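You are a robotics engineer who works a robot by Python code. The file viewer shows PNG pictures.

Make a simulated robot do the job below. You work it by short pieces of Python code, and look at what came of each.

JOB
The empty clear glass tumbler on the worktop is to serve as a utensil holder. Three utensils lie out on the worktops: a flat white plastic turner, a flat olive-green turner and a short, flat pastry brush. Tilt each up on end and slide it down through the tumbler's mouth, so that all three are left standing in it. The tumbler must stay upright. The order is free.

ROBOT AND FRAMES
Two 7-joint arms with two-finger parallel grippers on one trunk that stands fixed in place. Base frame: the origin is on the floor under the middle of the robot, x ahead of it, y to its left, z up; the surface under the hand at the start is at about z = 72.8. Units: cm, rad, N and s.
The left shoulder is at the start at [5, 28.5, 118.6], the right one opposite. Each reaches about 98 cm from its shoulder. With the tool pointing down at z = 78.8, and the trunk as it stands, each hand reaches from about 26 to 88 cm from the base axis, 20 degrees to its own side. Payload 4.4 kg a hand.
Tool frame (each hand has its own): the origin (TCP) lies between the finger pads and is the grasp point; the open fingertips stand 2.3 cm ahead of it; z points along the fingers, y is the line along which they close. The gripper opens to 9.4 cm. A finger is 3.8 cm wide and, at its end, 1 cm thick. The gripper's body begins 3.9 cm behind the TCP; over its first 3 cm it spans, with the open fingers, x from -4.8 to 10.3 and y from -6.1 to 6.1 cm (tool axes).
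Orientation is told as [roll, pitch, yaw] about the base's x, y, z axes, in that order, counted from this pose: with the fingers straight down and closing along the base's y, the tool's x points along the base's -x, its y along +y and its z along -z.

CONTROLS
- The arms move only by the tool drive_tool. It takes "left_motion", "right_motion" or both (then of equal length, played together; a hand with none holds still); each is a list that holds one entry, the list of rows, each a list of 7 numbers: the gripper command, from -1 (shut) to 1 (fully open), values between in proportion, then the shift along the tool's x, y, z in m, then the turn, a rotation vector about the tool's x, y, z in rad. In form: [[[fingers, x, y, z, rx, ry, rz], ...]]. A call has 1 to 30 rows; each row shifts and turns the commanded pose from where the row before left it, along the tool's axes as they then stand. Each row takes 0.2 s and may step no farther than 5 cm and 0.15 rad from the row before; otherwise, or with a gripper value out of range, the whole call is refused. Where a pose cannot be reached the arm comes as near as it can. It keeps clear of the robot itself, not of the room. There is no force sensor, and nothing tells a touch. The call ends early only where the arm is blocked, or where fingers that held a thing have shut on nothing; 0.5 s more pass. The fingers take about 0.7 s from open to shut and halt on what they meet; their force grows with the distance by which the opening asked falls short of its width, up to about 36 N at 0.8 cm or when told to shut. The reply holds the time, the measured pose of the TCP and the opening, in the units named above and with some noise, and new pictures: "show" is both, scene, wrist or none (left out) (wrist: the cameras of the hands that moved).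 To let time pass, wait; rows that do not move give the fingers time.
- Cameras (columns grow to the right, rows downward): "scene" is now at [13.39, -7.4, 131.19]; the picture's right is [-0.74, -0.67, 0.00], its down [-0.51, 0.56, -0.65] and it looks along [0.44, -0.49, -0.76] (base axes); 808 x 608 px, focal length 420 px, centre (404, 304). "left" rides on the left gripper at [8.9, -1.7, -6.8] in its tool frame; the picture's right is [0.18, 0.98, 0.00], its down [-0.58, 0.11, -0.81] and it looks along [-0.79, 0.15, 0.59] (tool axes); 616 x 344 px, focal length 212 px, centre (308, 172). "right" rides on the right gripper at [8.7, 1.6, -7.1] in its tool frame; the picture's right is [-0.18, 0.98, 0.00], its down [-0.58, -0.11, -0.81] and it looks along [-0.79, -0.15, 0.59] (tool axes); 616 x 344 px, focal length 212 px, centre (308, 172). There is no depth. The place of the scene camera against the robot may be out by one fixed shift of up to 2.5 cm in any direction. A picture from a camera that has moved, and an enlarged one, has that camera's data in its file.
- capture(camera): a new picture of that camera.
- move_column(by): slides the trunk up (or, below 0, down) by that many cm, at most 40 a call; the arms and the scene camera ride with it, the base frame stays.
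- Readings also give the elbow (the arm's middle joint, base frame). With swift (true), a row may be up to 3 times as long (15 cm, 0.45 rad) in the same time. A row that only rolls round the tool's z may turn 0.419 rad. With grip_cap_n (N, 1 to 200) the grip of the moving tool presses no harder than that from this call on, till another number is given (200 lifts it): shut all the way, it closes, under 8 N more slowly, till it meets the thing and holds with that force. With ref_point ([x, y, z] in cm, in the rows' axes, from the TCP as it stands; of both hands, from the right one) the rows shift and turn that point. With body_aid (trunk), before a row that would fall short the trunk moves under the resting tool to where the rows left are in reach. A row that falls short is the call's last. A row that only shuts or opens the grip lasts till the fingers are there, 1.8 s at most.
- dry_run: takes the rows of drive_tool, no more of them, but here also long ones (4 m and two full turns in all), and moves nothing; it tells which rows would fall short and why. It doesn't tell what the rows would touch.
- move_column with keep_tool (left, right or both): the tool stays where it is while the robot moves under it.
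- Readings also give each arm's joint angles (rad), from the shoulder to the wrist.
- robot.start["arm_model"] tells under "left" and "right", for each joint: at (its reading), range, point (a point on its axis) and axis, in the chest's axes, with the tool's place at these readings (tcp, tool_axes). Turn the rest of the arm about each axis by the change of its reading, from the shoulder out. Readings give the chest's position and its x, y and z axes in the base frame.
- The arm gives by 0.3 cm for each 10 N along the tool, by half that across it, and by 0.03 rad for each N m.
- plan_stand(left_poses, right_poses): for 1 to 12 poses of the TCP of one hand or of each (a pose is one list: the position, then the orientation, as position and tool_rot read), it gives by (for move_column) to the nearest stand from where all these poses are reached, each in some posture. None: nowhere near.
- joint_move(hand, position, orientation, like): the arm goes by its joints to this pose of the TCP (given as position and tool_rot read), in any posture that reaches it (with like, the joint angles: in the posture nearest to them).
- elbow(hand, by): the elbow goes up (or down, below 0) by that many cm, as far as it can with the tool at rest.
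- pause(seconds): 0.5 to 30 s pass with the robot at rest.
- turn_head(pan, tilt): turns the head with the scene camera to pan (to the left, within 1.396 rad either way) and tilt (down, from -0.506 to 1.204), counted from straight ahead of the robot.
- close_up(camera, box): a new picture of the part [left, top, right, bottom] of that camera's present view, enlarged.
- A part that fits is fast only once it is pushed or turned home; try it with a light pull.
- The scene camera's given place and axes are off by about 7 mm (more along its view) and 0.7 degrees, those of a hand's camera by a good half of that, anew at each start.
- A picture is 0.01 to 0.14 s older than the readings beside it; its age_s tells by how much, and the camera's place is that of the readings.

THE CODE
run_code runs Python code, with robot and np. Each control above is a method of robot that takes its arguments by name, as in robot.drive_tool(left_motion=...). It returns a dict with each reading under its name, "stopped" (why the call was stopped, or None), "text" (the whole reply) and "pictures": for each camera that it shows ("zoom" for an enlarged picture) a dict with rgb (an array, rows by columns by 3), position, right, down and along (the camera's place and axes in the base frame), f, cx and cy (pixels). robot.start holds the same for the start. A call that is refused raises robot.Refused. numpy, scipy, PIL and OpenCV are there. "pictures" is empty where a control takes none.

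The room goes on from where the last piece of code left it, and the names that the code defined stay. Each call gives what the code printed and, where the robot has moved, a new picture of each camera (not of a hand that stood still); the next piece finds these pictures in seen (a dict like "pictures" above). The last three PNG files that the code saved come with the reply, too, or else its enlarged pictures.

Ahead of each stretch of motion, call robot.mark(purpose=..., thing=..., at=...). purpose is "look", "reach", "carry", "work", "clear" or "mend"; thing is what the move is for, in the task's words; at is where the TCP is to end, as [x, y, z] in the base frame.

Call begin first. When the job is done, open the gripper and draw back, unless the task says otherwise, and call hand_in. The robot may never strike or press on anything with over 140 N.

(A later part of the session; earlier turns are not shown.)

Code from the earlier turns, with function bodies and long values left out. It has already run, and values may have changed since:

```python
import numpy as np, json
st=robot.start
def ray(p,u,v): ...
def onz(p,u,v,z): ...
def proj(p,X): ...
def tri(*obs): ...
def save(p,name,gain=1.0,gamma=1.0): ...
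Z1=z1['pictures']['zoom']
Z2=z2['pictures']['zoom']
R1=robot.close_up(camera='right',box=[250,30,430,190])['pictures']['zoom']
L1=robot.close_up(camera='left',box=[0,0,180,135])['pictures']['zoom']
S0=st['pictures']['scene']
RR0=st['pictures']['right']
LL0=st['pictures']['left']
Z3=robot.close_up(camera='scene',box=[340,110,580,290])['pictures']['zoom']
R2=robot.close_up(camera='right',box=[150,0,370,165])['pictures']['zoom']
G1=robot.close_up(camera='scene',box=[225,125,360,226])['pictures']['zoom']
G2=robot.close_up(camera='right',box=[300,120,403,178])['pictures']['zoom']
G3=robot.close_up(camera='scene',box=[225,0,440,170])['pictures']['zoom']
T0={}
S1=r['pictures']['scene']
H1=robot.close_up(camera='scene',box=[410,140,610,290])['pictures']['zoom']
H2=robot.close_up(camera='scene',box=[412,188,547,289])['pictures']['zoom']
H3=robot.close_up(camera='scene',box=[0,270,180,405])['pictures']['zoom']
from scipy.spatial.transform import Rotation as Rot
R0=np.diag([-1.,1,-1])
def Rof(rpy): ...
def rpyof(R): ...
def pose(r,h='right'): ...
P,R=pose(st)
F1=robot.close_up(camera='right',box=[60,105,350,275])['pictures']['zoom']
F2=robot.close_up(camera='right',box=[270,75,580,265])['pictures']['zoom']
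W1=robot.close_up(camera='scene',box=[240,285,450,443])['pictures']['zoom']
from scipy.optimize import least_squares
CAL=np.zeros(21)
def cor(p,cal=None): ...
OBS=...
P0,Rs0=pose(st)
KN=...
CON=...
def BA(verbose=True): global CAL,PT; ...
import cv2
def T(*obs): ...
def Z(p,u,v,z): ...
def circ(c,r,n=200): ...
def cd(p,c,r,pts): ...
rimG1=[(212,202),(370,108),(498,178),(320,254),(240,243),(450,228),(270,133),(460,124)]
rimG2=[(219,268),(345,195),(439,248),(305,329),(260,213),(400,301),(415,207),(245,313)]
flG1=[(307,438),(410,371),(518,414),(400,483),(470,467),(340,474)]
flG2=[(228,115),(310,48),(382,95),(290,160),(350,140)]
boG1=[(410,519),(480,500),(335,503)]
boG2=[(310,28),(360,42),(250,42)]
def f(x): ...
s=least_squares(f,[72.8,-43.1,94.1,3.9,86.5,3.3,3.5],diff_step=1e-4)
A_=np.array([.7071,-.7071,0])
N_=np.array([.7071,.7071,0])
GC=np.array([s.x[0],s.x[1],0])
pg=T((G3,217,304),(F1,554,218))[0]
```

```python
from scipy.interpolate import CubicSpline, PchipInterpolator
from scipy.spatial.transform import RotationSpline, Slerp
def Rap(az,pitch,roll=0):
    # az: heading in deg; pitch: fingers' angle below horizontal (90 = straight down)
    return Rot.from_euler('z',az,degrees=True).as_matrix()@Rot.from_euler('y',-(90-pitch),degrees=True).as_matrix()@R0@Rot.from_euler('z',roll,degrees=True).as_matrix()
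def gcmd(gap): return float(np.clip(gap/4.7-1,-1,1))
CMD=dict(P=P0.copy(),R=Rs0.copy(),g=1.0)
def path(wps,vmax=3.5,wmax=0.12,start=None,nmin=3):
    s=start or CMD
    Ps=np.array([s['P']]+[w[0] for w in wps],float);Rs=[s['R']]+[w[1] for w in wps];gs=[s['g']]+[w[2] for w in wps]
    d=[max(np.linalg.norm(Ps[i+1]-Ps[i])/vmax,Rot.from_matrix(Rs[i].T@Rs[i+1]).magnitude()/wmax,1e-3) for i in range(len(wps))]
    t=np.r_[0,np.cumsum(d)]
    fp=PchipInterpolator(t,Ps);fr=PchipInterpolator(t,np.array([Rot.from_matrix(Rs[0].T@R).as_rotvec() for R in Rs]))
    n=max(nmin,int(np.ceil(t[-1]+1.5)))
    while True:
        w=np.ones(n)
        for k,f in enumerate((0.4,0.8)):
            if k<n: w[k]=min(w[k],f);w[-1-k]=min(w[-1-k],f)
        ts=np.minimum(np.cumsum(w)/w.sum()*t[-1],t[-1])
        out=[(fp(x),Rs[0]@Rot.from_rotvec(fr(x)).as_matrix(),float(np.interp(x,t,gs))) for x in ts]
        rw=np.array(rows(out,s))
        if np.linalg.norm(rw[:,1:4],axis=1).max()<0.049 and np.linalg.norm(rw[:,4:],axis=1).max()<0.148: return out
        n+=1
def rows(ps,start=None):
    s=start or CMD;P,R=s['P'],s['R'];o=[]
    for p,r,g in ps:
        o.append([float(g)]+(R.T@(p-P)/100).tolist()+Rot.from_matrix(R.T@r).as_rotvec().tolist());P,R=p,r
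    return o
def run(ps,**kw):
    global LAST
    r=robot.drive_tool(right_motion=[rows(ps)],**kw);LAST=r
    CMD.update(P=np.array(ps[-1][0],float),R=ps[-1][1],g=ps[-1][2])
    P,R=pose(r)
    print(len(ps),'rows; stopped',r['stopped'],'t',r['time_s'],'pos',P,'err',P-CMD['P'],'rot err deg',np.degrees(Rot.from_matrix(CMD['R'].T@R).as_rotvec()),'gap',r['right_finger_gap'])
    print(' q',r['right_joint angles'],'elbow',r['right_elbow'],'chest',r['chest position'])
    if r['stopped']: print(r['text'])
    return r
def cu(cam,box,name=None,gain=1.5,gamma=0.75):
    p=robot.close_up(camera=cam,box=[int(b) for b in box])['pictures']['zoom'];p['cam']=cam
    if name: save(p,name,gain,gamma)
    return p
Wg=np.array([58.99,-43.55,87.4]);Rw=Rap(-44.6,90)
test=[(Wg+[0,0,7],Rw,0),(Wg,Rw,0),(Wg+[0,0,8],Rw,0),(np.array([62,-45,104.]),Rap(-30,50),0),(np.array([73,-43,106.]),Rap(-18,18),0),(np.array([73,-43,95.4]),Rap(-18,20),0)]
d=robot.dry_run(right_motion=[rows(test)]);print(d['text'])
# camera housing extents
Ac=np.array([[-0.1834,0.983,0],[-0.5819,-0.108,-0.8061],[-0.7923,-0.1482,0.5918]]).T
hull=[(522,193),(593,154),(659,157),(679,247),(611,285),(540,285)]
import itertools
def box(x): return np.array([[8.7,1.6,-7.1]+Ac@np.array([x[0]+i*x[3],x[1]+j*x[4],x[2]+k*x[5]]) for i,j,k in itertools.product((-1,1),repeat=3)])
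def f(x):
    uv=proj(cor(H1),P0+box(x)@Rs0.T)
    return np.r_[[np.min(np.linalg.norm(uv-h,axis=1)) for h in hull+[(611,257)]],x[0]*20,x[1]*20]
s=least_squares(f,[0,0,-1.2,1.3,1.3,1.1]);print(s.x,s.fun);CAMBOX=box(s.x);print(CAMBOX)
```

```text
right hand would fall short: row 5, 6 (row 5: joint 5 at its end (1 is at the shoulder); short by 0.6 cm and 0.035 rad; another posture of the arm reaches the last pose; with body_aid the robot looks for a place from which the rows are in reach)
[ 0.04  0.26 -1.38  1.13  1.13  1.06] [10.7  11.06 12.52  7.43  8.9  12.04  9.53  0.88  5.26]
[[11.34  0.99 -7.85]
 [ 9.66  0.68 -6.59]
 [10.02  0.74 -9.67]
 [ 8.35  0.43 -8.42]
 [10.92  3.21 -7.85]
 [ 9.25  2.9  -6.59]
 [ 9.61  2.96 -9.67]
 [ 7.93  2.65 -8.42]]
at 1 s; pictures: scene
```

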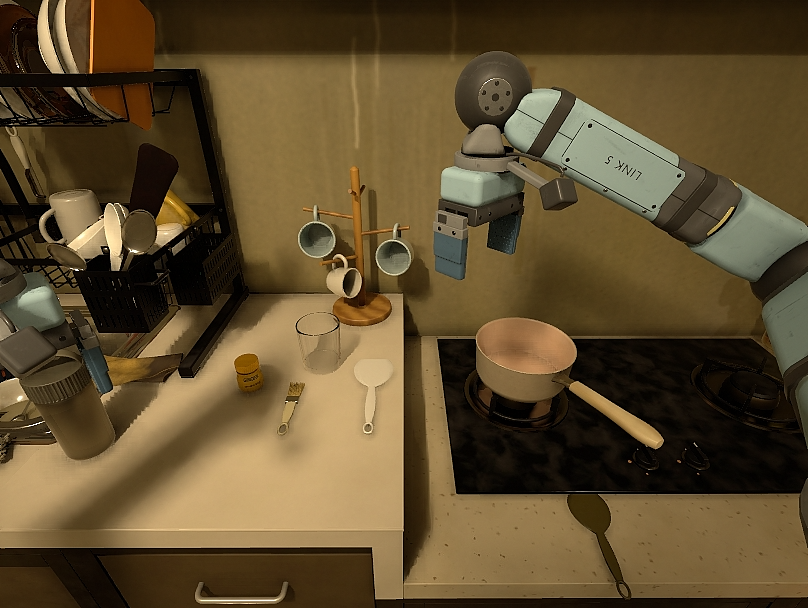

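```python
AM=st['arm_model']['right']
qa=np.array(AM['at']);QR=np.array(AM['range']);JP=np.array(AM['point']);JA=np.array(AM['axis']);JA/=np.linalg.norm(JA,axis=1)[:,None]
def fk(q,ch=(-0.05,0.0,118.55)):
    R=np.eye(3);t=np.zeros(3);pts=[]
    for i in range(7):
        pts.append(R@JP[i]+t+ch)
        Ri=Rot.from_rotvec(JA[i]*(q[i]-qa[i])).as_matrix()
        t=t+R@(JP[i]-Ri@JP[i]);R=R@Ri
    return R@np.array(AM['tcp'])+t+ch,R@np.array(AM['tool_axes']).T,np.array(pts)
def ik(P,R,q0,ch=(-0.05,0,118.55)):
    def f(q):
        p,r,_=fk(q,ch);return np.r_[(p-P),30*Rot.from_matrix(R.T@r).as_rotvec(),0.3*(q-q0)]
    s=least_squares(f,np.clip(q0,QR[:,0]+1e-3,QR[:,1]-1e-3),bounds=(QR[:,0],QR[:,1]));return s.x,np.linalg.norm(s.fun[:6])
def sim(ps,q,ch=(-0.05,0,118.55),every=4):
    q=np.array(q,float)
    for i,(p,r,g) in enumerate(ps):
        q,e=ik(p,r,q,ch)
        if i%every==0 or i==len(ps)-1: print(i,p,q,'elb',fk(q,ch)[2][3],round(e,2))
    return q
q=sim(path(test),st['right_joint angles'])
for az in (-60,-45,-30,-15,0,15,30,45):
    tt=test[:3]+[(np.array([62,-45,104.]),Rap((az-45)/2,50),0),(np.array([73,-43,106.]),Rap(az,20),0),(np.array([73,-43,95.4]),Rap(az,20),0)]
    print(az,robot.dry_run(right_motion=[rows(tt)])['text'])
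```

```text
0 [ 44.47 -47.98 115.7 ] [ 1.07  1.34 -0.65  2.05 -1.46  2.01 -2.4 ] elb [ 15.07 -69.14 114.83] 0.0
4 [ 54.52 -44.91 106.55] [ 1.03  1.11 -0.77  1.86 -1.72  1.92 -1.96] elb [ 22.83 -65.44 109.39] 0.0
8 [ 58.96 -43.56  95.33] [ 0.91  1.   -0.85  1.72 -1.89  1.75 -1.8 ] elb [ 24.62 -63.1  104.99] 0.0
12 [ 58.99 -43.55  92.12] [ 0.87  1.   -0.87  1.7  -1.92  1.7  -1.81] elb [ 24.21 -62.94 104.03] 0.0
16 [ 59.74 -44.19 100.53] [ 0.99  1.03 -0.87  1.82 -2.04  1.75 -1.85] elb [ 24.66 -63.83 107.1 ] 0.0
20 [ 62.45 -44.97 104.23] [ 1.    1.1  -0.93  1.95 -2.46  1.52 -1.94] elb [ 22.9  -65.14 108.4 ] 0.0
24 [ 72.21 -43.16 105.91] [ 1.67  1.03 -1.87  1.8  -2.86  1.04 -1.51] elb [ 28.   -63.63 120.2 ] 0.1
28 [ 73.   -43.    97.26] [ 1.98  0.73 -2.57  1.7  -2.86  0.94 -0.97] elb [ 34.89 -55.76 129.87] 2.18
29 [ 73.  -43.   95.4] [ 1.95  0.72 -2.57  1.68 -2.86  0.94 -0.96] elb [ 35.6  -55.31 129.01] 2.43
-60 every row is in reach
-45 every row is in reach
-30 every row is in reach
-15 right hand would fall short: row 5, 6 (row 5: joint 5 at its end (1 is at the shoulder); short by 0.5 cm and 0.017 rad; another posture of the arm reaches the last pose; with body_aid the robot looks for a place from which the rows are in reach)
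0 every row is in reach
15 every row is in reach
30 every row is in reach
45 right hand would fall short: row 5, 6 (row 5: joint 7 at its end (1 is at the shoulder); short by 5.3 cm and 0.436 rad; another posture of the arm reaches the last pose; with body_aid the robot looks for a place from which the rows are in reach)
at 1 s; pictures: scene
```

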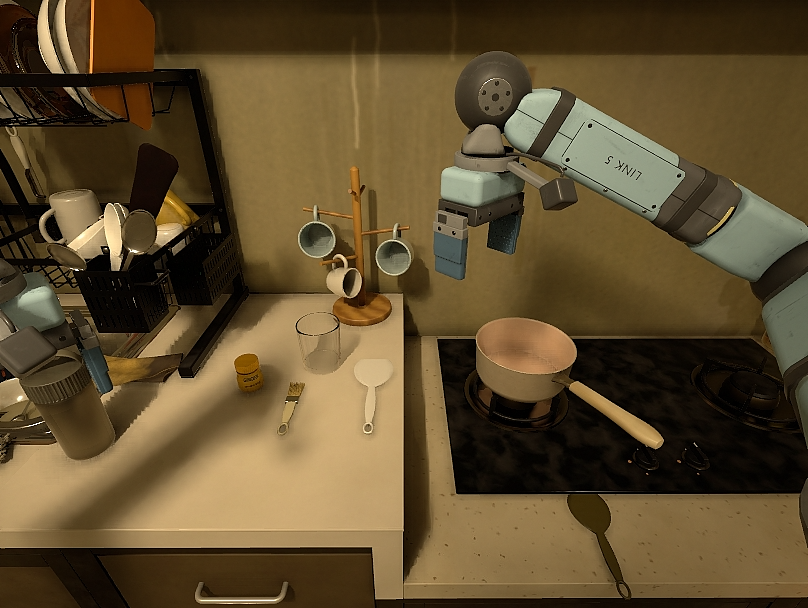

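```python
for dz in (0,-10):
  ch=(-0.05,0,118.55+dz)
  q0,_=ik(P0+[0,0,dz],Rs0,np.array(st['right_joint angles']),ch)
  s0=dict(P=P0+[0,0,dz],R=Rs0,g=1)
  for p,r,g in path(test[:2],start=s0): q0,e=ik(p,r,q0,ch)
  print('grasp',q0,fk(q0,ch)[2][3])
  for az in (-45,-30,-15,0,15,30):
    tt=[test[2],(np.array([62,-45,104.]),Rap((az-45)/2,50),0),(np.array([73,-43,106.]),Rap(az,20),0),(np.array([73,-43,95.4]),Rap(az,22),0)]
    q=q0.copy();qs=[]
    for p,r,g in path(tt,start=dict(P=Wg,R=Rw,g=0)): q,e=ik(p,r,q,ch);qs.append(q)
    qs=np.array(qs);print(dz,az,q,fk(q,ch)[2][3],'min j5',qs[:,4].min().round(2),'min j6',qs[:,5].min().round(2),'maxstep',np.abs(np.diff(qs,axis=0)).max().round(2),round(e,2))
```

```text
grasp [ 0.82  0.98 -0.9   1.67 -1.96  1.61 -1.82] [ 23.76 -62.58 102.65]
0 -45 [ 1.46  0.82 -1.83  1.6  -2.86  1.46 -1.26] [ 34.63 -58.03 114.75] min j5 -2.86 min j6 1.46 maxstep 0.26 0.0
0 -30 [ 1.72  0.83 -2.21  1.67 -2.86  1.16 -1.13] [ 34.24 -58.49 121.76] min j5 -2.86 min j6 1.16 maxstep 0.43 0.0
0 -15 [ 1.96  0.74 -2.57  1.69 -2.86  0.86 -1.  ] [ 34.91 -56.03 129.16] min j5 -2.86 min j6 0.86 maxstep 0.5 2.41
0 0 [ 0.69  0.94 -0.77  1.69 -2.86  0.69 -2.23] [ 22.55 -61.56  99.43] min j5 -2.86 min j6 0.69 maxstep 0.15 0.01
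0 15 [ 0.78  1.03 -0.91  1.63 -2.46  0.42 -2.59] [ 22.13 -63.61 103.07] min j5 -2.46 min j6 0.42 maxstep 0.16 0.0
0 30 [ 1.84  0.98 -2.4   1.54 -1.76 -0.23 -2.8 ] [ 28.89 -62.7  123.57] min j5 -2.26 min j6 -0.23 maxstep 0.69 0.0
grasp [ 1.01  1.03 -0.94  1.73 -1.83  1.74 -1.78] [ 24.97 -63.74  97.36]
-10 -45 [ 1.42  0.88 -1.53  1.67 -2.86  1.56 -1.51] [ 33.04 -59.5  104.33] min j5 -2.86 min j6 1.56 maxstep 0.16 0.0
-10 -30 [ 1.43  0.97 -1.55  1.74 -2.86  1.29 -1.6 ] [ 30.14 -61.97 104.94] min j5 -2.86 min j6 1.29 maxstep 0.16 0.0
-10 -15 [ 1.14  1.02 -1.18  1.77 -2.86  1.04 -1.89] [ 26.65 -63.32  99.38] min j5 -2.86 min j6 1.04 maxstep 0.13 0.01
-10 0 [ 0.98  1.05 -0.97  1.76 -2.68  0.78 -2.21] [ 24.2  -64.06  97.04] min j5 -2.68 min j6 0.78 maxstep 0.15 0.0
-10 15 [ 0.95  1.08 -0.92  1.7  -2.29  0.56 -2.66] [ 22.91 -64.76  97.13] min j5 -2.29 min j6 0.56 maxstep 0.16 0.0
-10 30 [ 1.95  1.08 -2.26  1.65 -1.57  0.02 -3.  ] [ 25.06 -64.84 115.1 ] min j5 -2.11 min j6 0.02 maxstep 0.85 1.51
at 1 s; pictures: none, as the robot has not moved
```

```python
robot.mark(purpose='reach',thing='white plastic turner',at=[58.99,-43.55,87.4])
ps=path([(np.array([57.5,-44.0,100.5]),Rap(-41,90),gcmd(5)),(Wg+[0,0,5.0],Rw,gcmd(4.5))])
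r=run(ps)
A1=cu('right',[130,0,430,168],'a1.png')
A0=robot.capture(camera='right')['pictures']['right'];A0['cam']='right'
c=proj(cor(S1),Wg+[0,0,1]);B1=cu('scene',[c[0]-68,c[1]-51,c[0]+68,c[1]+51],'b1.png')
POS1=pose(r);GAP1=r['right_finger_gap']
```

```text
11 rows; stopped None t 3.9 pos [ 59.05 -43.41  92.33] err [ 0.06  0.14 -0.07] rot err deg [ 0.23 -0.17 -0.08] gap 4.62
 q [0.977, 1.033, -1.023, 1.703, -1.861, 1.634, -1.785] elbow [24.68, -63.92, 106.98] chest [0.03, 0.04, 118.79]
at 4 s; pictures: scene, right, a1.png, b1.png
```

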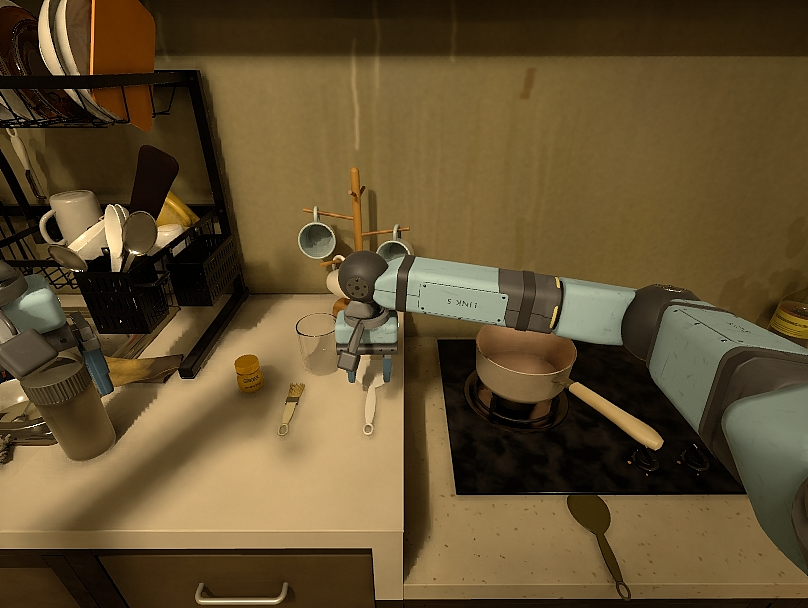

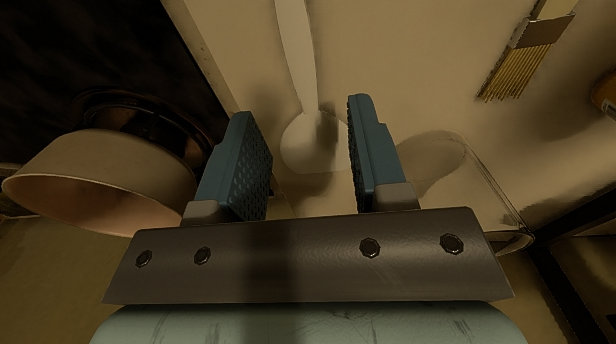

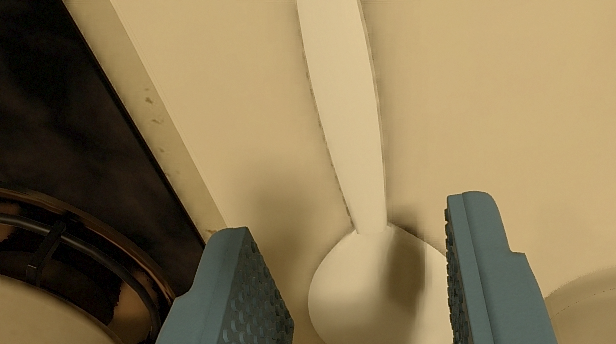

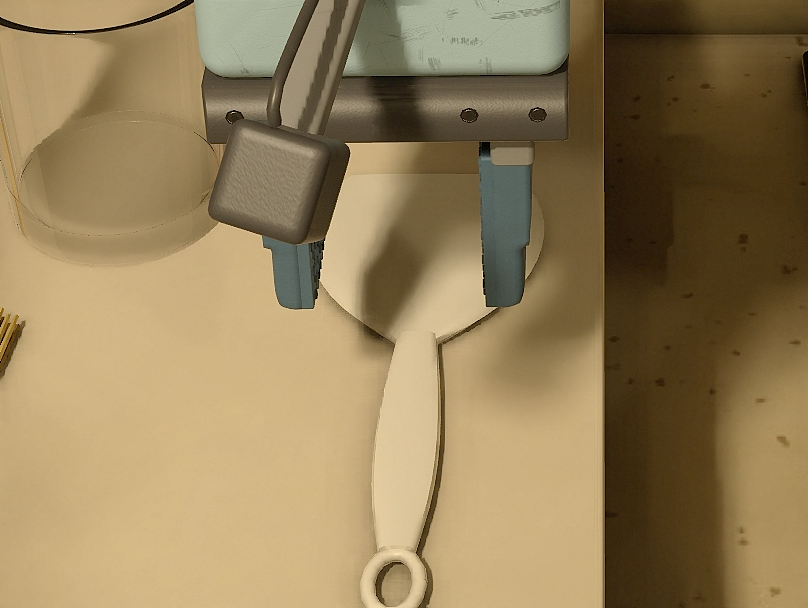

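```python
A2=cu('right',[430,0,616,110],'a2.png')
A3=cu('right',[250,95,400,180],'a3.png')
save(T0['brush'],'b.png',1.8,0.75)
for n in ['wneck','wtl','wtr']: print(n,proj(cor(A3),PT[n]),proj(cor(A1),PT[n]),proj(cor(B1),PT[n]))
for n in ['bf1','bf2','bt1','bt2']: print(n,proj(cor(A2),PT[n]),proj(cor(T0['brush']),PT[n]))
SC={n:Rs0.T@(PT[n]-P0) for n in ['s1','s2','s3','s4']}
for n in SC: print(n,SC[n],proj(cor(B1),POS1[0]+POS1[1]@SC[n]))
```

```text
wneck [246.    66.52] [368.74 228.19] [415.85 337.12]
wtl [403.78 300.9 ] [448.58 346.78] [347.14 176.26]
wtr [197.57 320.  ] [344.23 356.45] [513.41 176.4 ]
bf1 [500.1   33.33] [420.12 348.91]
bf2 [351.44  64.56] [495.19 344.17]
bt1 [319.01 302.73] [439.73 235.7 ]
bt2 [188.22 312.09] [530.91 238.38]
s1 [ 2.6   3.89 -4.76] [232.26 123.16]
s2 [ 2.6   2.13 -4.76] [300.22 122.36]
s3 [ 2.62 -2.14 -4.76] [465.06 121.52]
s4 [ 2.6  -3.9  -4.75] [532.96 120.96]
at 4 s; pictures: a2.png, a3.png, b.png
```

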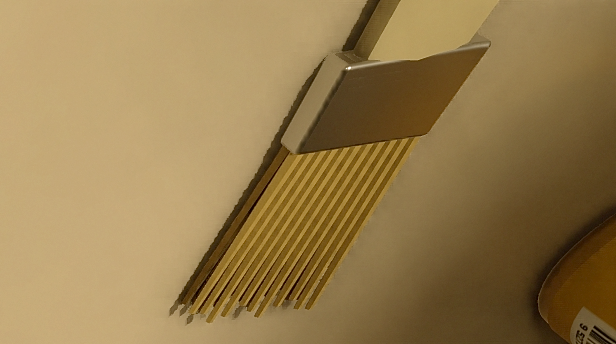

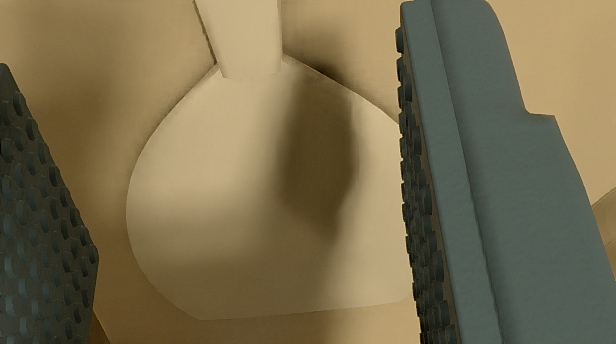

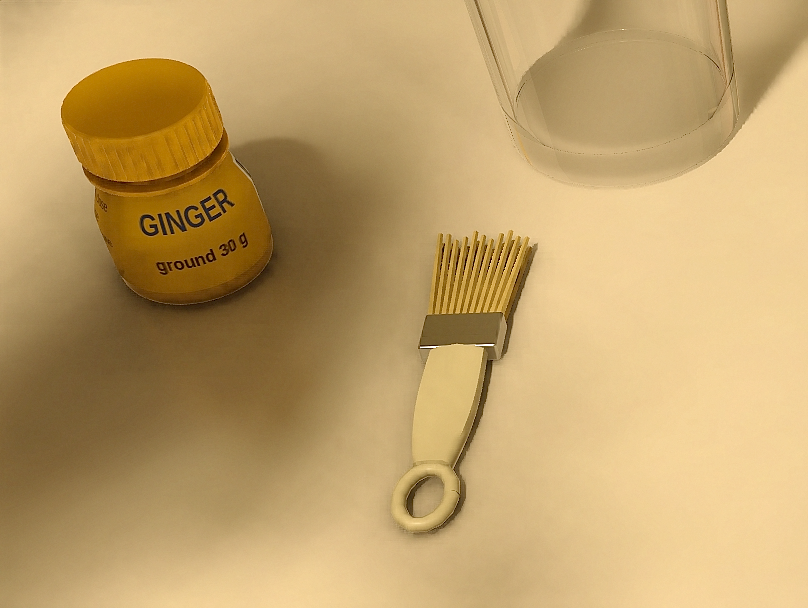

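```python
TW=T0['white'];TB=T0['brush']
OBS['wtr']+=[(A3,200,320),(TW,435,84)]
OBS['wtl']+=[(A3,406,301),(TW,269,89)]
OBS['whend']=[(A3,252,77),(B1,417,332),(TW,346,238)]
OBS['wjl']=[(A3,283,53),(B1,393,344),(TW,323,250)]
OBS['wjr']=[(A3,217,64),(B1,438,343),(TW,367,249)]
OBS['bf1']=[(TB,419,348),(L1,283,92),(W1,174,449),(A2,492,41)]
OBS['bf2']=[(TB,496,345),(L1,236,59),(W1,221,449),(A2,346,68)]
OBS['bf3']=[(TB,426,315),(A2,427,135)]
OBS['bf4']=[(TB,502,312),(A2,296,155)]
OBS['bt1']+=[(A2,310,308),(TB,441,234)]
OBS['bt2']+=[(A2,192,312),(TB,528,238)]
for n,uv in dict(s1=(234,117),s3=(469,115.5),s4=(537,115)).items(): KN.append((B1,POS1[0]+POS1[1]@SC[n],uv,0.08))
BA()
```

```text
wring [ 53.65 -38.2   85.42] [0.3, 0.5, 0.3]
wneck [ 60.63 -45.07  85.47] [0.2, 0.3, 0.2]
wtl [ 68.39 -48.88  85.26] [0.9, 0.4, 0.4, 0.6, 1.6]
wtr [ 64.55 -52.72  85.26] [0.8, 1.7, 0.3, 0.4, 0.8]
rim [ 72.89 -43.09  94.06] [0.4, 0.5, 0.2]
bring [ 63.41 -28.77  85.19] [0.5, 0.6, 0.6]
bf1 [ 68.18 -32.08  85.42] [0.4, 1.1, 0.5, 0.2]
bf2 [ 66.74 -33.59  85.41] [0.2, 0.6, 0.1, 0.3]
bt1 [ 72.06 -35.58  85.36] [0.4, 0.8, 0.4, 0.3, 0.3]
bt2 [ 69.97 -37.2   85.39] [1.0, 0.1, 0.3, 0.4, 0.3, 0.3]
jar [ 76.67 -30.37  90.69] [0.2, 0.2]
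hobc [ 74.16 -79.03  72.67] [0.2, 0.1, 0.2]
upc [ 82.13 -74.36  84.93] [0.4, 0.3, 0.6]
mugR [ 74.58 -63.9  100.35] [0.0, 0.0]
mugW [ 78.85 -55.93  95.73] [0.7, 1.3]
s1 [ 40.54 -44.48 121.3 ] [0.3, 0.1]
s2 [ 40.55 -46.25 121.3 ] [0.2, 0.1]
s3 [ 40.53 -50.53 121.31] [0.6, 0.3]
s4 [ 40.54 -52.29 121.3 ] [0.4, 0.5]
whend [ 60.87 -45.32  85.38] [0.0, 0.2, 0.2]
wjl [ 61.07 -44.59  85.28] [0.3, 0.7, 0.1]
wjr [ 60.25 -45.6   85.17] [0.1, 0.2, 0.3]
bf3 [ 69.28 -33.08  85.4 ] [0.1, 0.1]
bf4 [ 67.76 -34.59  85.41] [0.2, 0.1]
kn [-0.69 -0.53] kn [-0.42 -0.26] kn [ 0.88 -1.42] kn [ 0.26 -0.25] kn [-0.15 -0.94] kn [-0.06 -0.54] kn [0.89 0.73] kn [-0.85 -0.39] kn [-0.85 -0.22] kn [0.25 1.36] kn [-0.68  1.32] kn [-0.77  1.31] 
con [-0.01  0.17  0.24 -0.94  0.18 -0.19  0.18  0.07 -0.19 -0.18]
cal/sig [ 0.03  0.47  0.23 -0.12 -0.27  0.78 -0.13  1.03 -1.36  0.34 -0.81  2.69
 -0.78 -0.72 -1.72 -0.86  2.4  -0.93  0.14  0.39  0.67]
sd wneck [0.17 0.13 0.2 ]
at 4 s; pictures: none, as the robot has not moved
```

```python
Wg=np.array([59.02,-43.57,87.2])
r=run(path([(Wg,Rw,gcmd(3.4))],vmax=1.6))
A4=cu('right',[200,40,420,200],'a4.png')
c=proj(cor(S1),Wg+[0,0,-1]);B2=cu('scene',[c[0]-68,c[1]-51,c[0]+68,c[1]+51],'b2.png')
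```

```text
5 rows; stopped None t 5.2 pos [ 59.12 -43.75  87.37] err [ 0.1  -0.18  0.17] rot err deg [-0.17 -0.11 -0.08] gap 3.5
 q [0.915, 1.018, -1.049, 1.665, -1.902, 1.541, -1.803] elbow [24.32, -63.31, 105.33] chest [0.02, 0.04, 118.79]
at 5 s; pictures: scene, right, a4.png, b2.png
```

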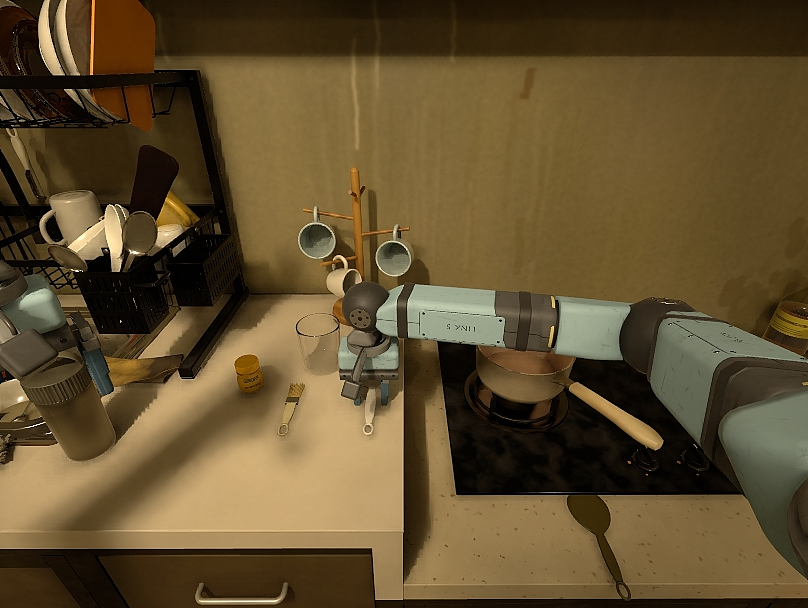

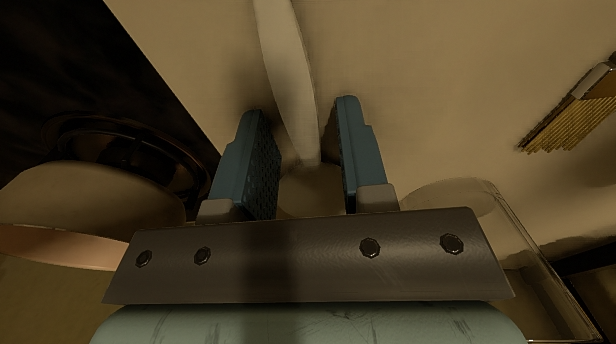

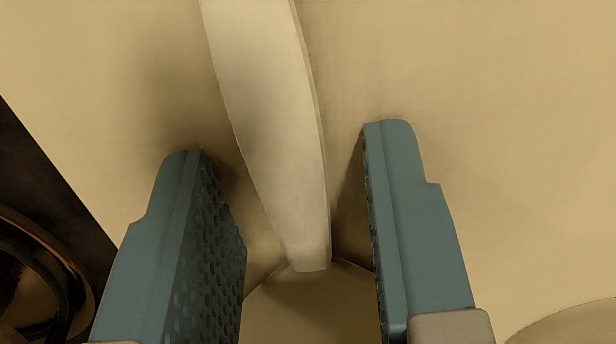

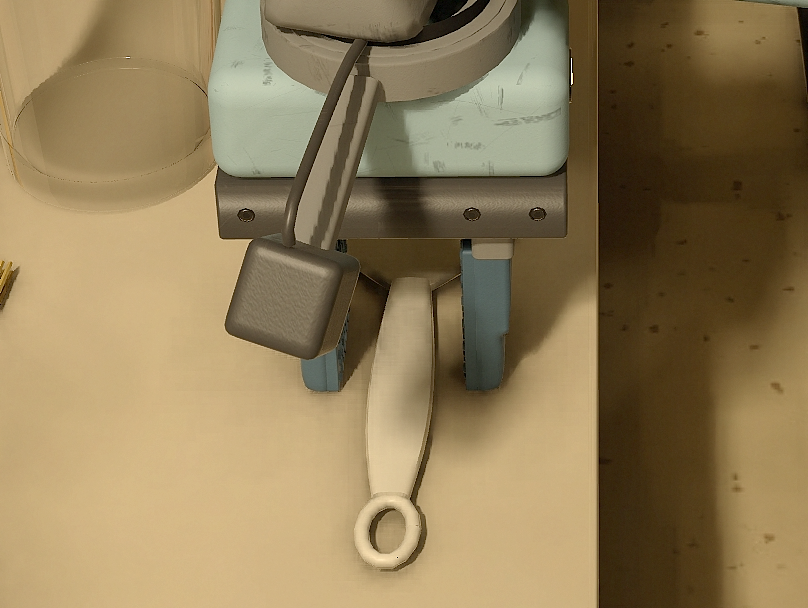

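```python
POS2=pose(r)
A5=cu('right',[235,85,365,175],'a5.png',2,0.8)
print(T((A4,313,271),(A3,252,77)),T((A4,313,271),(A3,252,77),(B1,417,332)))
for n in SC: print(n,proj(cor(B2),POS2[0]+POS2[1]@SC[n]))
for n in ['whend','wjl','wjr']: print(n,proj(cor(A5),PT[n]),POS2[1].T@(PT[n]-POS2[0]))
```

```text
(array([ 60.9 , -45.44,  85.25]), [0.05379674589168605, 0.053796745891678426]) (array([ 60.83, -45.32,  85.39]), [0.07186319765936255, 0.045171245976198635, 0.028712087963357107])
s1 [251.89 208.86]
s2 [316.96 208.44]
s3 [474.77 208.53]
s4 [539.75 208.32]
whend [361.84 311.81] [-2.35  0.1   1.99]
wjl [399.23 287.97] [-1.97  0.76  2.09]
wjr [320.97 296.33] [-2.1  -0.53  2.2 ]
at 5 s; pictures: a5.png
```

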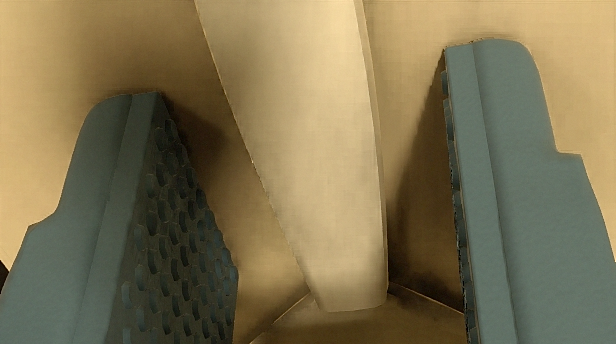

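```python
Pg=Wg+np.array([0,0.05,-0.08])
r=run([(Pg,Rw,gcmd(2.6)),(Pg,Rw,-1),(Pg,Rw,-1)],grip_cap_n=22)
A6=cu('right',[200,40,420,200],'a4.png')
c=proj(cor(S1),Wg+[0,0,-1]);B3=cu('scene',[c[0]-68,c[1]-51,c[0]+68,c[1]+51],'b2.png')
POS3=pose(r)
```

```text
3 rows; stopped None t 6.7 pos [ 59.13 -43.74  87.35] err [ 0.11 -0.22  0.23] rot err deg [ 0.06 -0.11  0.09] gap 1.71
 q [0.915, 1.016, -1.051, 1.662, -1.902, 1.545, -1.799] elbow [24.23, -63.16, 104.79] chest [-0.01, 0.07, 118.78]
at 7 s; pictures: scene, right, a4.png, b2.png
```

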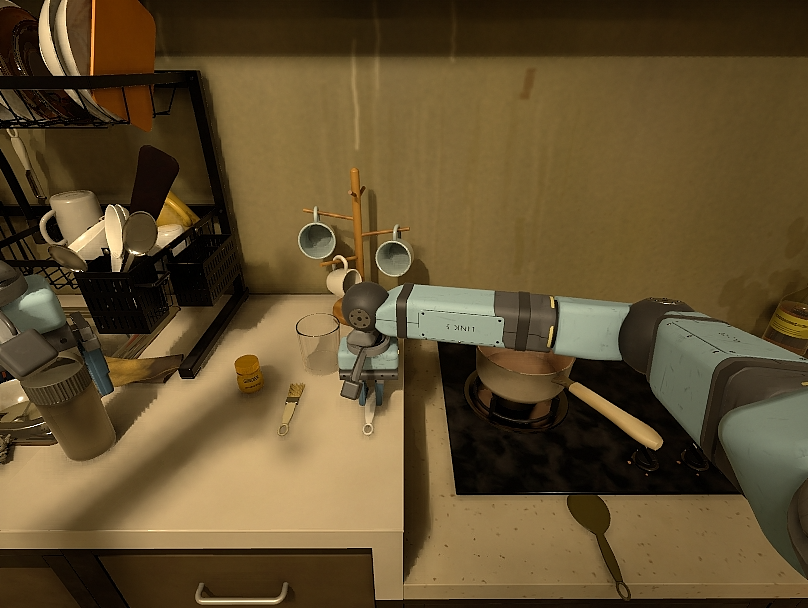

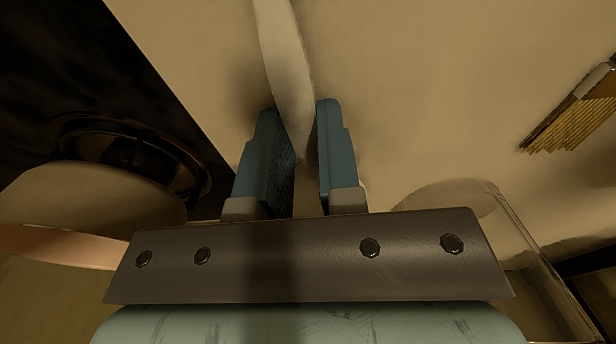

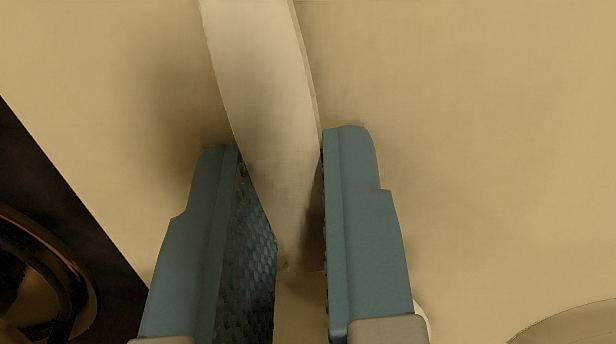

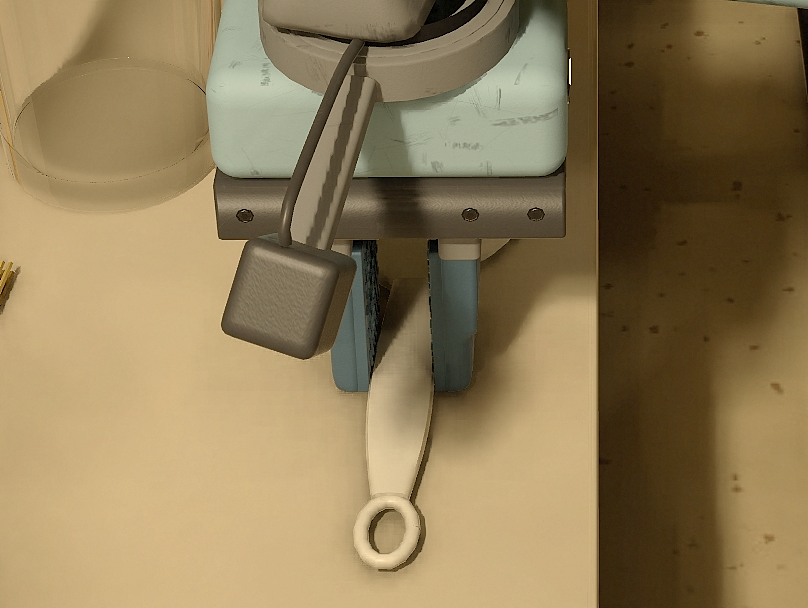

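```python
GC=np.array([72.87,-43.15,0]);ZR=94.15;ZF=86.1;ZT=85.05
def ins(end_tool,az,pitch,s,z,lat=0,roll=0):
    h=np.array([np.cos(np.radians(az)),np.sin(np.radians(az)),0]);l=np.array([-h[1],h[0],0])
    R=Rap(az,pitch,roll);E=GC+h*s+l*lat+[0,0,z]
    return E-R@np.array(end_tool),R
WE=(8.9,0,2.08)
qn=np.array(LAST['right_joint angles'])
for dz in (0,-8,-14):
  ch=np.array(LAST['chest position'])+[0,0,dz]
  q0=qn.copy()
  for k in np.linspace(0,1,6): q0,e=ik(CMD['P'],CMD['R'],q0,np.array(LAST['chest position'])+[0,0,dz*k])
  for az in (0,8,15,22):
    tt=[(CMD['P']+[0,0,5],Rw,-1),(np.array([62,-44,102.]),Rap((az-45)/2,52),-1),ins(WE,az,14,0.4,96.0)+(-1,),ins(WE,az,12,1.6,87.6)+(-1,)]
    q=q0.copy();qs=[]
    for p,r_,g in path(tt): q,e=ik(p,r_,q,ch);qs.append(q)
    qs=np.array(qs);print(dz,az,q,fk(q,ch)[2][3],'min j5',qs[:,4].min().round(2),'min j6',qs[:,5].min().round(2),'min j7',qs[:,6].min().round(2),'maxstep',np.abs(np.diff(qs,axis=0)).max().round(2),round(e,2))
    if dz==0: print('   ',robot.dry_run(right_motion=[rows(tt)])['text'])
```

```text
0 0 [ 0.41  0.52 -0.15  1.65 -2.86  0.64 -2.86] [ 21.42 -48.87  85.91] min j5 -2.86 min j6 0.64 min j7 -2.86 maxstep 0.27 0.0
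    every row is in reach
0 8 [ 0.59  0.89 -0.63  1.63 -2.86  0.43 -2.38] [ 21.62 -60.26  96.92] min j5 -2.86 min j6 0.43 min j7 -2.38 maxstep 0.19 0.0
    every row is in reach
0 15 [ 0.74  0.99 -0.87  1.6  -2.78  0.27 -2.33] [ 22.23 -62.82 101.82] min j5 -2.78 min j6 0.27 min j7 -2.39 maxstep 0.16 0.0
    every row is in reach
0 22 [ 0.84  1.04 -1.    1.56 -2.32  0.13 -2.73] [ 22.65 -63.71 104.26] min j5 -2.36 min j6 0.13 min j7 -2.75 maxstep 0.16 0.0
    every row is in reach
-8 0 [ 0.6   0.8  -0.44  1.72 -2.86  0.71 -2.48] [ 23.51 -57.89  87.18] min j5 -2.86 min j6 0.7 min j7 -2.48 maxstep 0.37 0.01
-8 8 [ 0.87  1.03 -0.89  1.7  -2.81  0.49 -2.21] [ 23.23 -63.72  97.  ] min j5 -2.81 min j6 0.49 min j7 -2.34 maxstep 0.16 0.0
-8 15 [ 0.87  1.05 -0.88  1.67 -2.55  0.37 -2.47] [ 22.85 -64.04  97.33] min j5 -2.55 min j6 0.37 min j7 -2.57 maxstep 0.16 0.0
-8 22 [ 0.92  1.07 -0.94  1.63 -2.14  0.27 -2.86] [ 22.79 -64.52  98.6 ] min j5 -2.22 min j6 0.27 min j7 -2.91 maxstep 0.16 0.0
-14 0 [ 1.01  1.04 -0.94  1.75 -2.83  0.71 -2.12] [ 24.75 -63.85  93.71] min j5 -2.83 min j6 0.71 min j7 -2.27 maxstep 0.15 0.0
-14 8 [ 0.97  1.05 -0.89  1.73 -2.65  0.57 -2.32] [ 23.98 -64.15  93.31] min j5 -2.65 min j6 0.57 min j7 -2.45 maxstep 0.16 0.0
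-14 15 [ 0.96  1.06 -0.87  1.7  -2.4   0.46 -2.57] [ 23.54 -64.41  93.42] min j5 -2.4 min j6 0.46 min j7 -2.67 maxstep 0.16 0.0
-14 22 [ 0.97  1.07 -0.88  1.66 -2.05  0.39 -2.92] [ 23.35 -64.63  93.81] min j5 -2.14 min j6 0.39 min j7 -2.96 maxstep 0.16 0.0
at 7 s; pictures: scene
```

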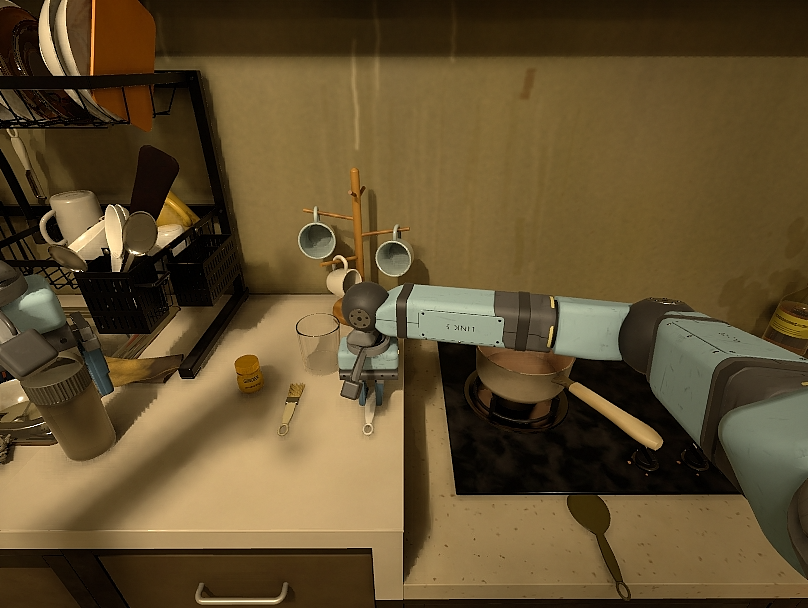

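```python
def grid(x0,x1,y0,y1,z0,z1,d=0.4):
    ax=[np.linspace(a,b,max(2,int(abs(b-a)/d)+1)) for a,b in ((x0,x1),(y0,y1),(z0,z1))]
    return np.stack(np.meshgrid(*ax,indexing='ij'),-1).reshape(-1,3)
def handpts(gap):
    g=gap/2
    fin=np.vstack([np.vstack([grid(-1.9,1.9,s*g,s*(g+1),0,2.3,.2),grid(-1.9,1.9,s*g,s*(g+1.3),-3,0,.2),grid(-2.05,2.05,s*g,s*(g+1.45),-5.5,-3,.2)]) for s in (1,-1)])
    body=np.vstack([grid(-2.6,2.6,-4.8,4.8,-9.5,-3.9,.3),grid(-4,4,-4,4,-12,-9.5,1)])
    cam=np.array([8.7,1.6,-7.1])+grid(-1.45,1.45,-1.45,1.6,-2.8,0.1)@Ac.T
    return dict(fin=fin,body=body,cam=cam)
def dglass(X):
    r=np.linalg.norm(X[:,:2]-GC[:2],axis=1);z=X[:,2]
    a=np.array([3.3,85.1]);b=np.array([3.88,ZR-0.12]);q=np.stack([r,z],1)
    t=np.clip((q-a)@(b-a)/((b-a)@(b-a)),0,1)
    return np.linalg.norm(q-a-t[:,None]*(b-a),axis=1)-0.13
def clear(ps,gap,obj=None,start=None):
    H=handpts(gap)
    if obj is not None: H['obj']=obj
    s=start or CMD;P,R=s['P'],s['R'];dense=[]
    for p,r,g in ps:
        for k in (1/3,2/3,1): dense.append((P+(p-P)*k,R@Rot.from_rotvec(Rot.from_matrix(R.T@r).as_rotvec()*k).as_matrix()))
        P,R=p,r
    for n,X in H.items():
        d=[dglass(p+X@r.T).min() for p,r in dense];z=[(p+X@r.T)[:,2].min() for p,r in dense]
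        print(' ',n,'glass %.2f at row %d (end %.2f); lowest %.2f (end %.2f)'%(min(d),np.argmin(d)//3,d[-1],min(z),z[-1]))
WOBJ=np.vstack([grid(-2,6.7,-.85,.85,1.85,2.3),grid(6.7,8.9,-1.1,1.1,1.85,2.3),grid(-10.2,-3.5,-3.7,3.7,2,2.3)])
AZ=16
pre=ins(WE,AZ,14,0.5,96.0)
ps=path([(CMD['P']+[-0.2,0.1,4.5],Rw,-1),(np.array([61.5,-44.3,102.]),Rap(-14,54),-1),(np.array([66.5,-43.9,105.3]),Rap(6,28),-1),pre+(-1,)],vmax=3.0,wmax=0.13)
clear(ps,1.7,WOBJ);print(len(ps));d=robot.dry_run(right_motion=[rows(ps)]);print(d['text'])
if 'every row' in d['text']:
    robot.mark(purpose='carry',thing='white plastic turner',at=ins(WE,AZ,12,1.5,87.6)[0].tolist())
    r=run(ps);POS4=pose(r)
    c=proj(cor(S1),GC+[0,0,100]);B4=cu('scene',[c[0]-100,c[1]-75,c[0]+100,c[1]+75],'b4.png')
    L2=cu('left',[0,20,200,132],'l2.png')
```

```text
fin glass 6.48 at row 6 (end 8.62); lowest 85.19 (end 102.74)
  body glass 4.73 at row 0 (end 9.40); lowest 91.39 (end 103.56)
  cam glass 4.57 at row 18 (end 4.57); lowest 93.36 (end 95.30)
  obj glass 1.41 at row 4 (end 3.08); lowest 85.19 (end 95.95)
19
every row is in reach
19 rows; stopped None t 11.0 pos [ 73.56 -43.1  105.2 ] err [ 0.08 -0.12  0.06] rot err deg [-0.04 -0.09 -0.05] gap 1.7
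 q [0.963, 1.098, -1.004, 1.688, -2.494, 0.365, -2.456] elbow [22.68, -65.0, 107.83] chest [0.02, 0.04, 118.78]
at 11 s; pictures: scene, right, b4.png, l2.png
```

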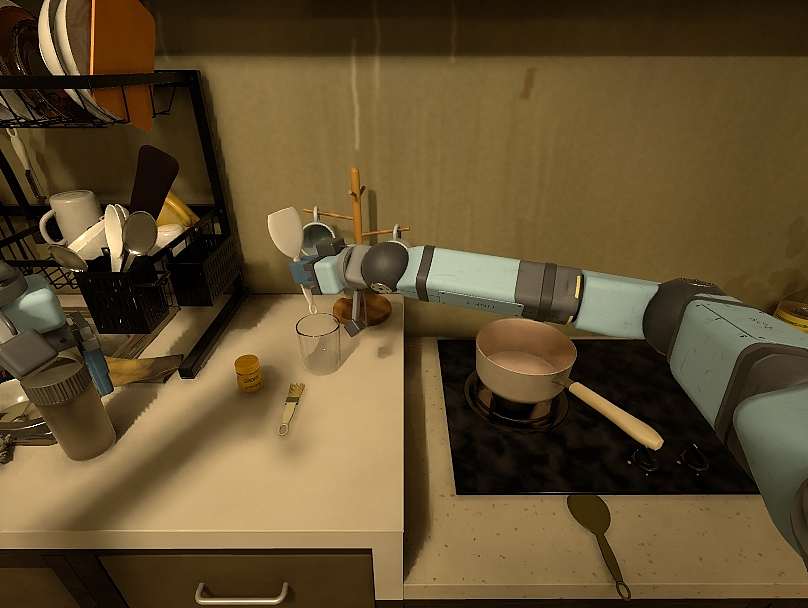

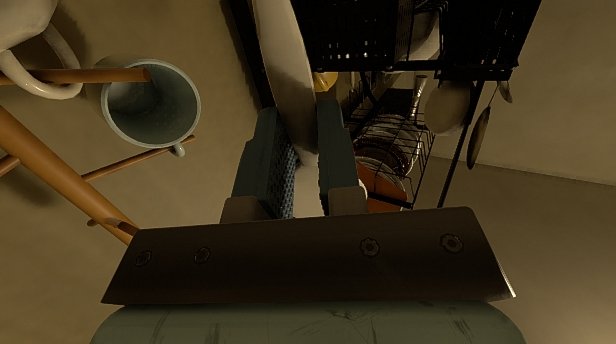

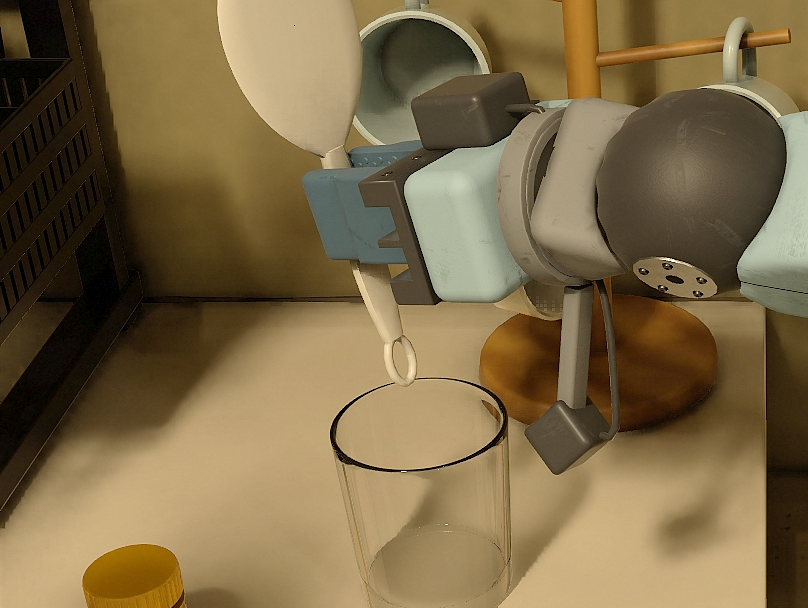

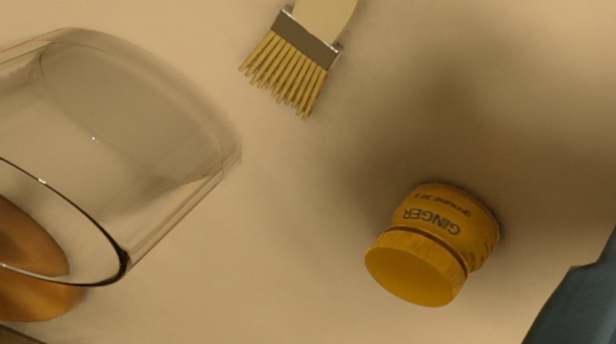

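```python
P,R=POS4
print('ring pred',proj(cor(B4),P+R@np.array([7.8,0,2.08])),'seen (401,360)')
print('finger corners',proj(cor(B4),P+R@np.array([1.9,1.85,2.3])),proj(cor(B4),P+R@np.array([-1.9,1.85,2.3])),'seen (325,260) (301,172)')
CON.append(lambda X:(X['whend'][2]-85.48)/0.05)
CON.append(lambda X:(X['bf2'][2]-85.75)/0.1)
CON.append(lambda X:(X['upc'][2]-85.03)/0.1)
KN.append((B4,P+R@np.array([1.9,1.85,2.3]),(325,260),0.1));KN.append((B4,P+R@np.array([-1.9,1.85,2.3]),(301,172),0.1))
for n,uv in dict(s1=(246,215),s3=(472,214.5),s4=(537.5,214.5)).items(): KN.append((B2,POS2[0]+POS2[1]@SC[n],uv,0.1))
A7=cu('right',[60,40,240,170],'a7.png',2,0.7)
BA()
def fg(x):
    cx,cy,zr,rr,zf,rf,rb=x
    return np.array(cd(G1,(cx,cy,zr),rr,rimG1)+cd(G2,(cx,cy,zr),rr,rimG2)+cd(G1,(cx,cy,zf),rf,flG1)+cd(G2,(cx,cy,zf),rf,flG2)+cd(G1,(cx,cy,85.05),rb,boG1)+cd(G2,(cx,cy,85.05),rb,boG2))
s=least_squares(fg,[72.8,-43.1,94.1,3.9,86.5,3.3,3.5],diff_step=1e-4);print(s.x,np.abs(s.fun).max())
pg=T((G3,217,304),(F1,554,218))[0];print(pg,proj(cor(A7),pg))
```

```text
ring pred [402.06 360.39] seen (401,360)
finger corners [329.7  255.59] [301.63 172.03] seen (325,260) (301,172)
wring [ 53.63 -38.22  85.53] [0.3, 0.5, 0.3]
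wneck [ 60.59 -45.08  85.57] [0.3, 0.4, 0.2]
wtl [ 68.38 -48.89  85.32] [0.6, 0.3, 0.4, 0.7, 1.9]
wtr [ 64.54 -52.72  85.32] [0.7, 1.6, 0.4, 0.0, 0.7]
rim [ 72.83 -43.11  94.14] [0.3, 0.4, 0.2]
bring [ 63.32 -28.81  85.33] [0.5, 0.6, 0.5]
bf1 [ 68.08 -32.13  85.55] [0.5, 1.2, 0.4, 0.2]
bf2 [ 66.64 -33.63  85.56] [0.3, 0.6, 0.2, 0.4]
bt1 [ 71.95 -35.61  85.49] [0.5, 0.7, 0.4, 0.2, 0.3]
bt2 [ 69.85 -37.21  85.53] [1.0, 0.1, 0.6, 0.4, 0.2, 0.4]
jar [ 76.54 -30.41  90.81] [0.3, 0.3]
hobc [ 74.15 -79.03  72.73] [0.2, 0.2, 0.2]
upc [ 82.06 -74.32  85.02] [0.5, 0.3, 0.6]
mugR [ 74.54 -63.9  100.39] [0.1, 0.1]
mugW [ 78.79 -55.94  95.79] [0.7, 1.4]
s1 [ 40.55 -44.48 121.32] [0.0, 0.3]
s2 [ 40.56 -46.25 121.32] [0.1, 0.1]
s3 [ 40.53 -50.53 121.32] [0.4, 0.2]
s4 [ 40.55 -52.3  121.31] [0.4, 0.5]
whend [ 60.84 -45.3   85.48] [0.4, 0.3, 0.5]
wjl [ 61.04 -44.57  85.37] [0.0, 0.3, 0.3]
wjr [ 60.24 -45.59  85.24] [0.2, 0.4, 0.2]
bf3 [ 69.2  -33.11  85.5 ] [0.2, 0.1]
bf4 [ 67.67 -34.62  85.52] [0.2, 0.1]
kn [-0.64 -0.28] kn [-0.22  0.03] kn [ 0.82 -0.99] kn [0.17 0.2 ] kn [-0.38 -0.54] kn [ 0.03 -0.76] kn [0.98 0.48] kn [-0.89 -0.7 ] kn [-0.85 -0.55] kn [-0.27  2.07] kn [-1.04  2.01] kn [-1.08  1.99] kn [ 1.47 -1.56] kn [-0.36  0.32] kn [ 1.23 -1.04] kn [ 0.49 -1.  ] kn [ 0.39 -1.06] 
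con [ 0.06 -0.    0.43 -0.77 -0.12 -0.1   0.21  0.09 -0.27 -0.27 -0.03 -1.9
 -0.11]
cal/sig [ 0.04  0.46  0.26 -0.1  -0.15  0.78 -0.19  0.97 -1.22  0.34 -0.75  2.67
 -0.69 -0.78 -1.84 -1.1   2.37 -1.09  0.25  0.26  0.68]
sd wneck [0.17 0.13 0.19]
[ 72.91 -43.17  94.13   4.01  85.98   3.12   3.42] 4.900162156435872
[ 81.34 -50.61 101.04] [303.78  98.38]
at 11 s; pictures: a7.png
```

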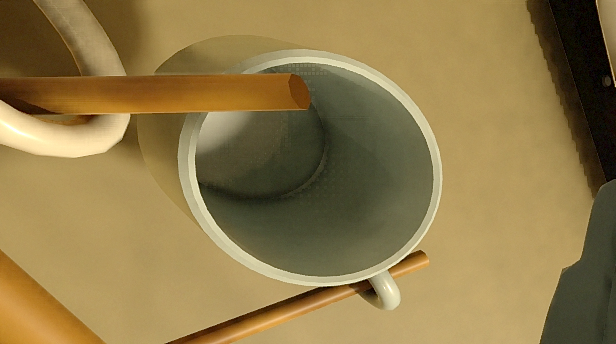

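```python
for pit,s_,z_ in [(12,1.5,87.6),(12,1.3,87.4),(13,1.1,87.2),(14,0.8,87.0)]:
    fin=ins(WE,AZ,pit,s_,z_);print(pit,s_,z_,fin[0]);clear(path([fin+(-1,)],vmax=1.5),2.3,WOBJ)
```

```text
12 1.5 87.6 [ 74.13 -42.79  96.74]
  fin glass 0.24 at row 7 (end 0.24); lowest 94.40 (end 94.40)
  body glass 0.85 at row 7 (end 0.85); lowest 94.80 (end 94.80)
  cam glass 2.81 at row 7 (end 2.81); lowest 86.55 (end 86.55)
  obj glass 0.53 at row 7 (end 0.53); lowest 87.55 (end 87.55)
12 1.3 87.4 [ 73.94 -42.84  96.54]
  fin glass 0.14 at row 7 (end 0.14); lowest 94.20 (end 94.20)
  body glass 0.65 at row 7 (end 0.65); lowest 94.60 (end 94.60)
  cam glass 3.02 at row 7 (end 3.02); lowest 86.35 (end 86.35)
  obj glass 0.70 at row 7 (end 0.70); lowest 87.35 (end 87.35)
13 1.1 87.2 [ 73.9  -42.85  96.34]
  fin glass 0.14 at row 7 (end 0.14); lowest 93.97 (end 93.97)
  body glass 0.52 at row 7 (end 0.52); lowest 94.58 (end 94.58)
  cam glass 3.21 at row 7 (end 3.21); lowest 86.33 (end 86.33)
  obj glass 0.71 at row 7 (end 0.71); lowest 87.15 (end 87.15)
14 0.8 87.0 [ 73.77 -42.89  96.14]
  fin glass 0.23 at row 7 (end 0.23); lowest 93.74 (end 93.74)
  body glass 0.40 at row 7 (end 0.40); lowest 94.56 (end 94.56)
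  cam glass 3.31 at row 2 (end 3.49); lowest 86.30 (end 86.30)
  obj glass 0.82 at row 7 (end 0.82); lowest 86.95 (end 86.95)
at 11 s; pictures: none, as the robot has not moved
```

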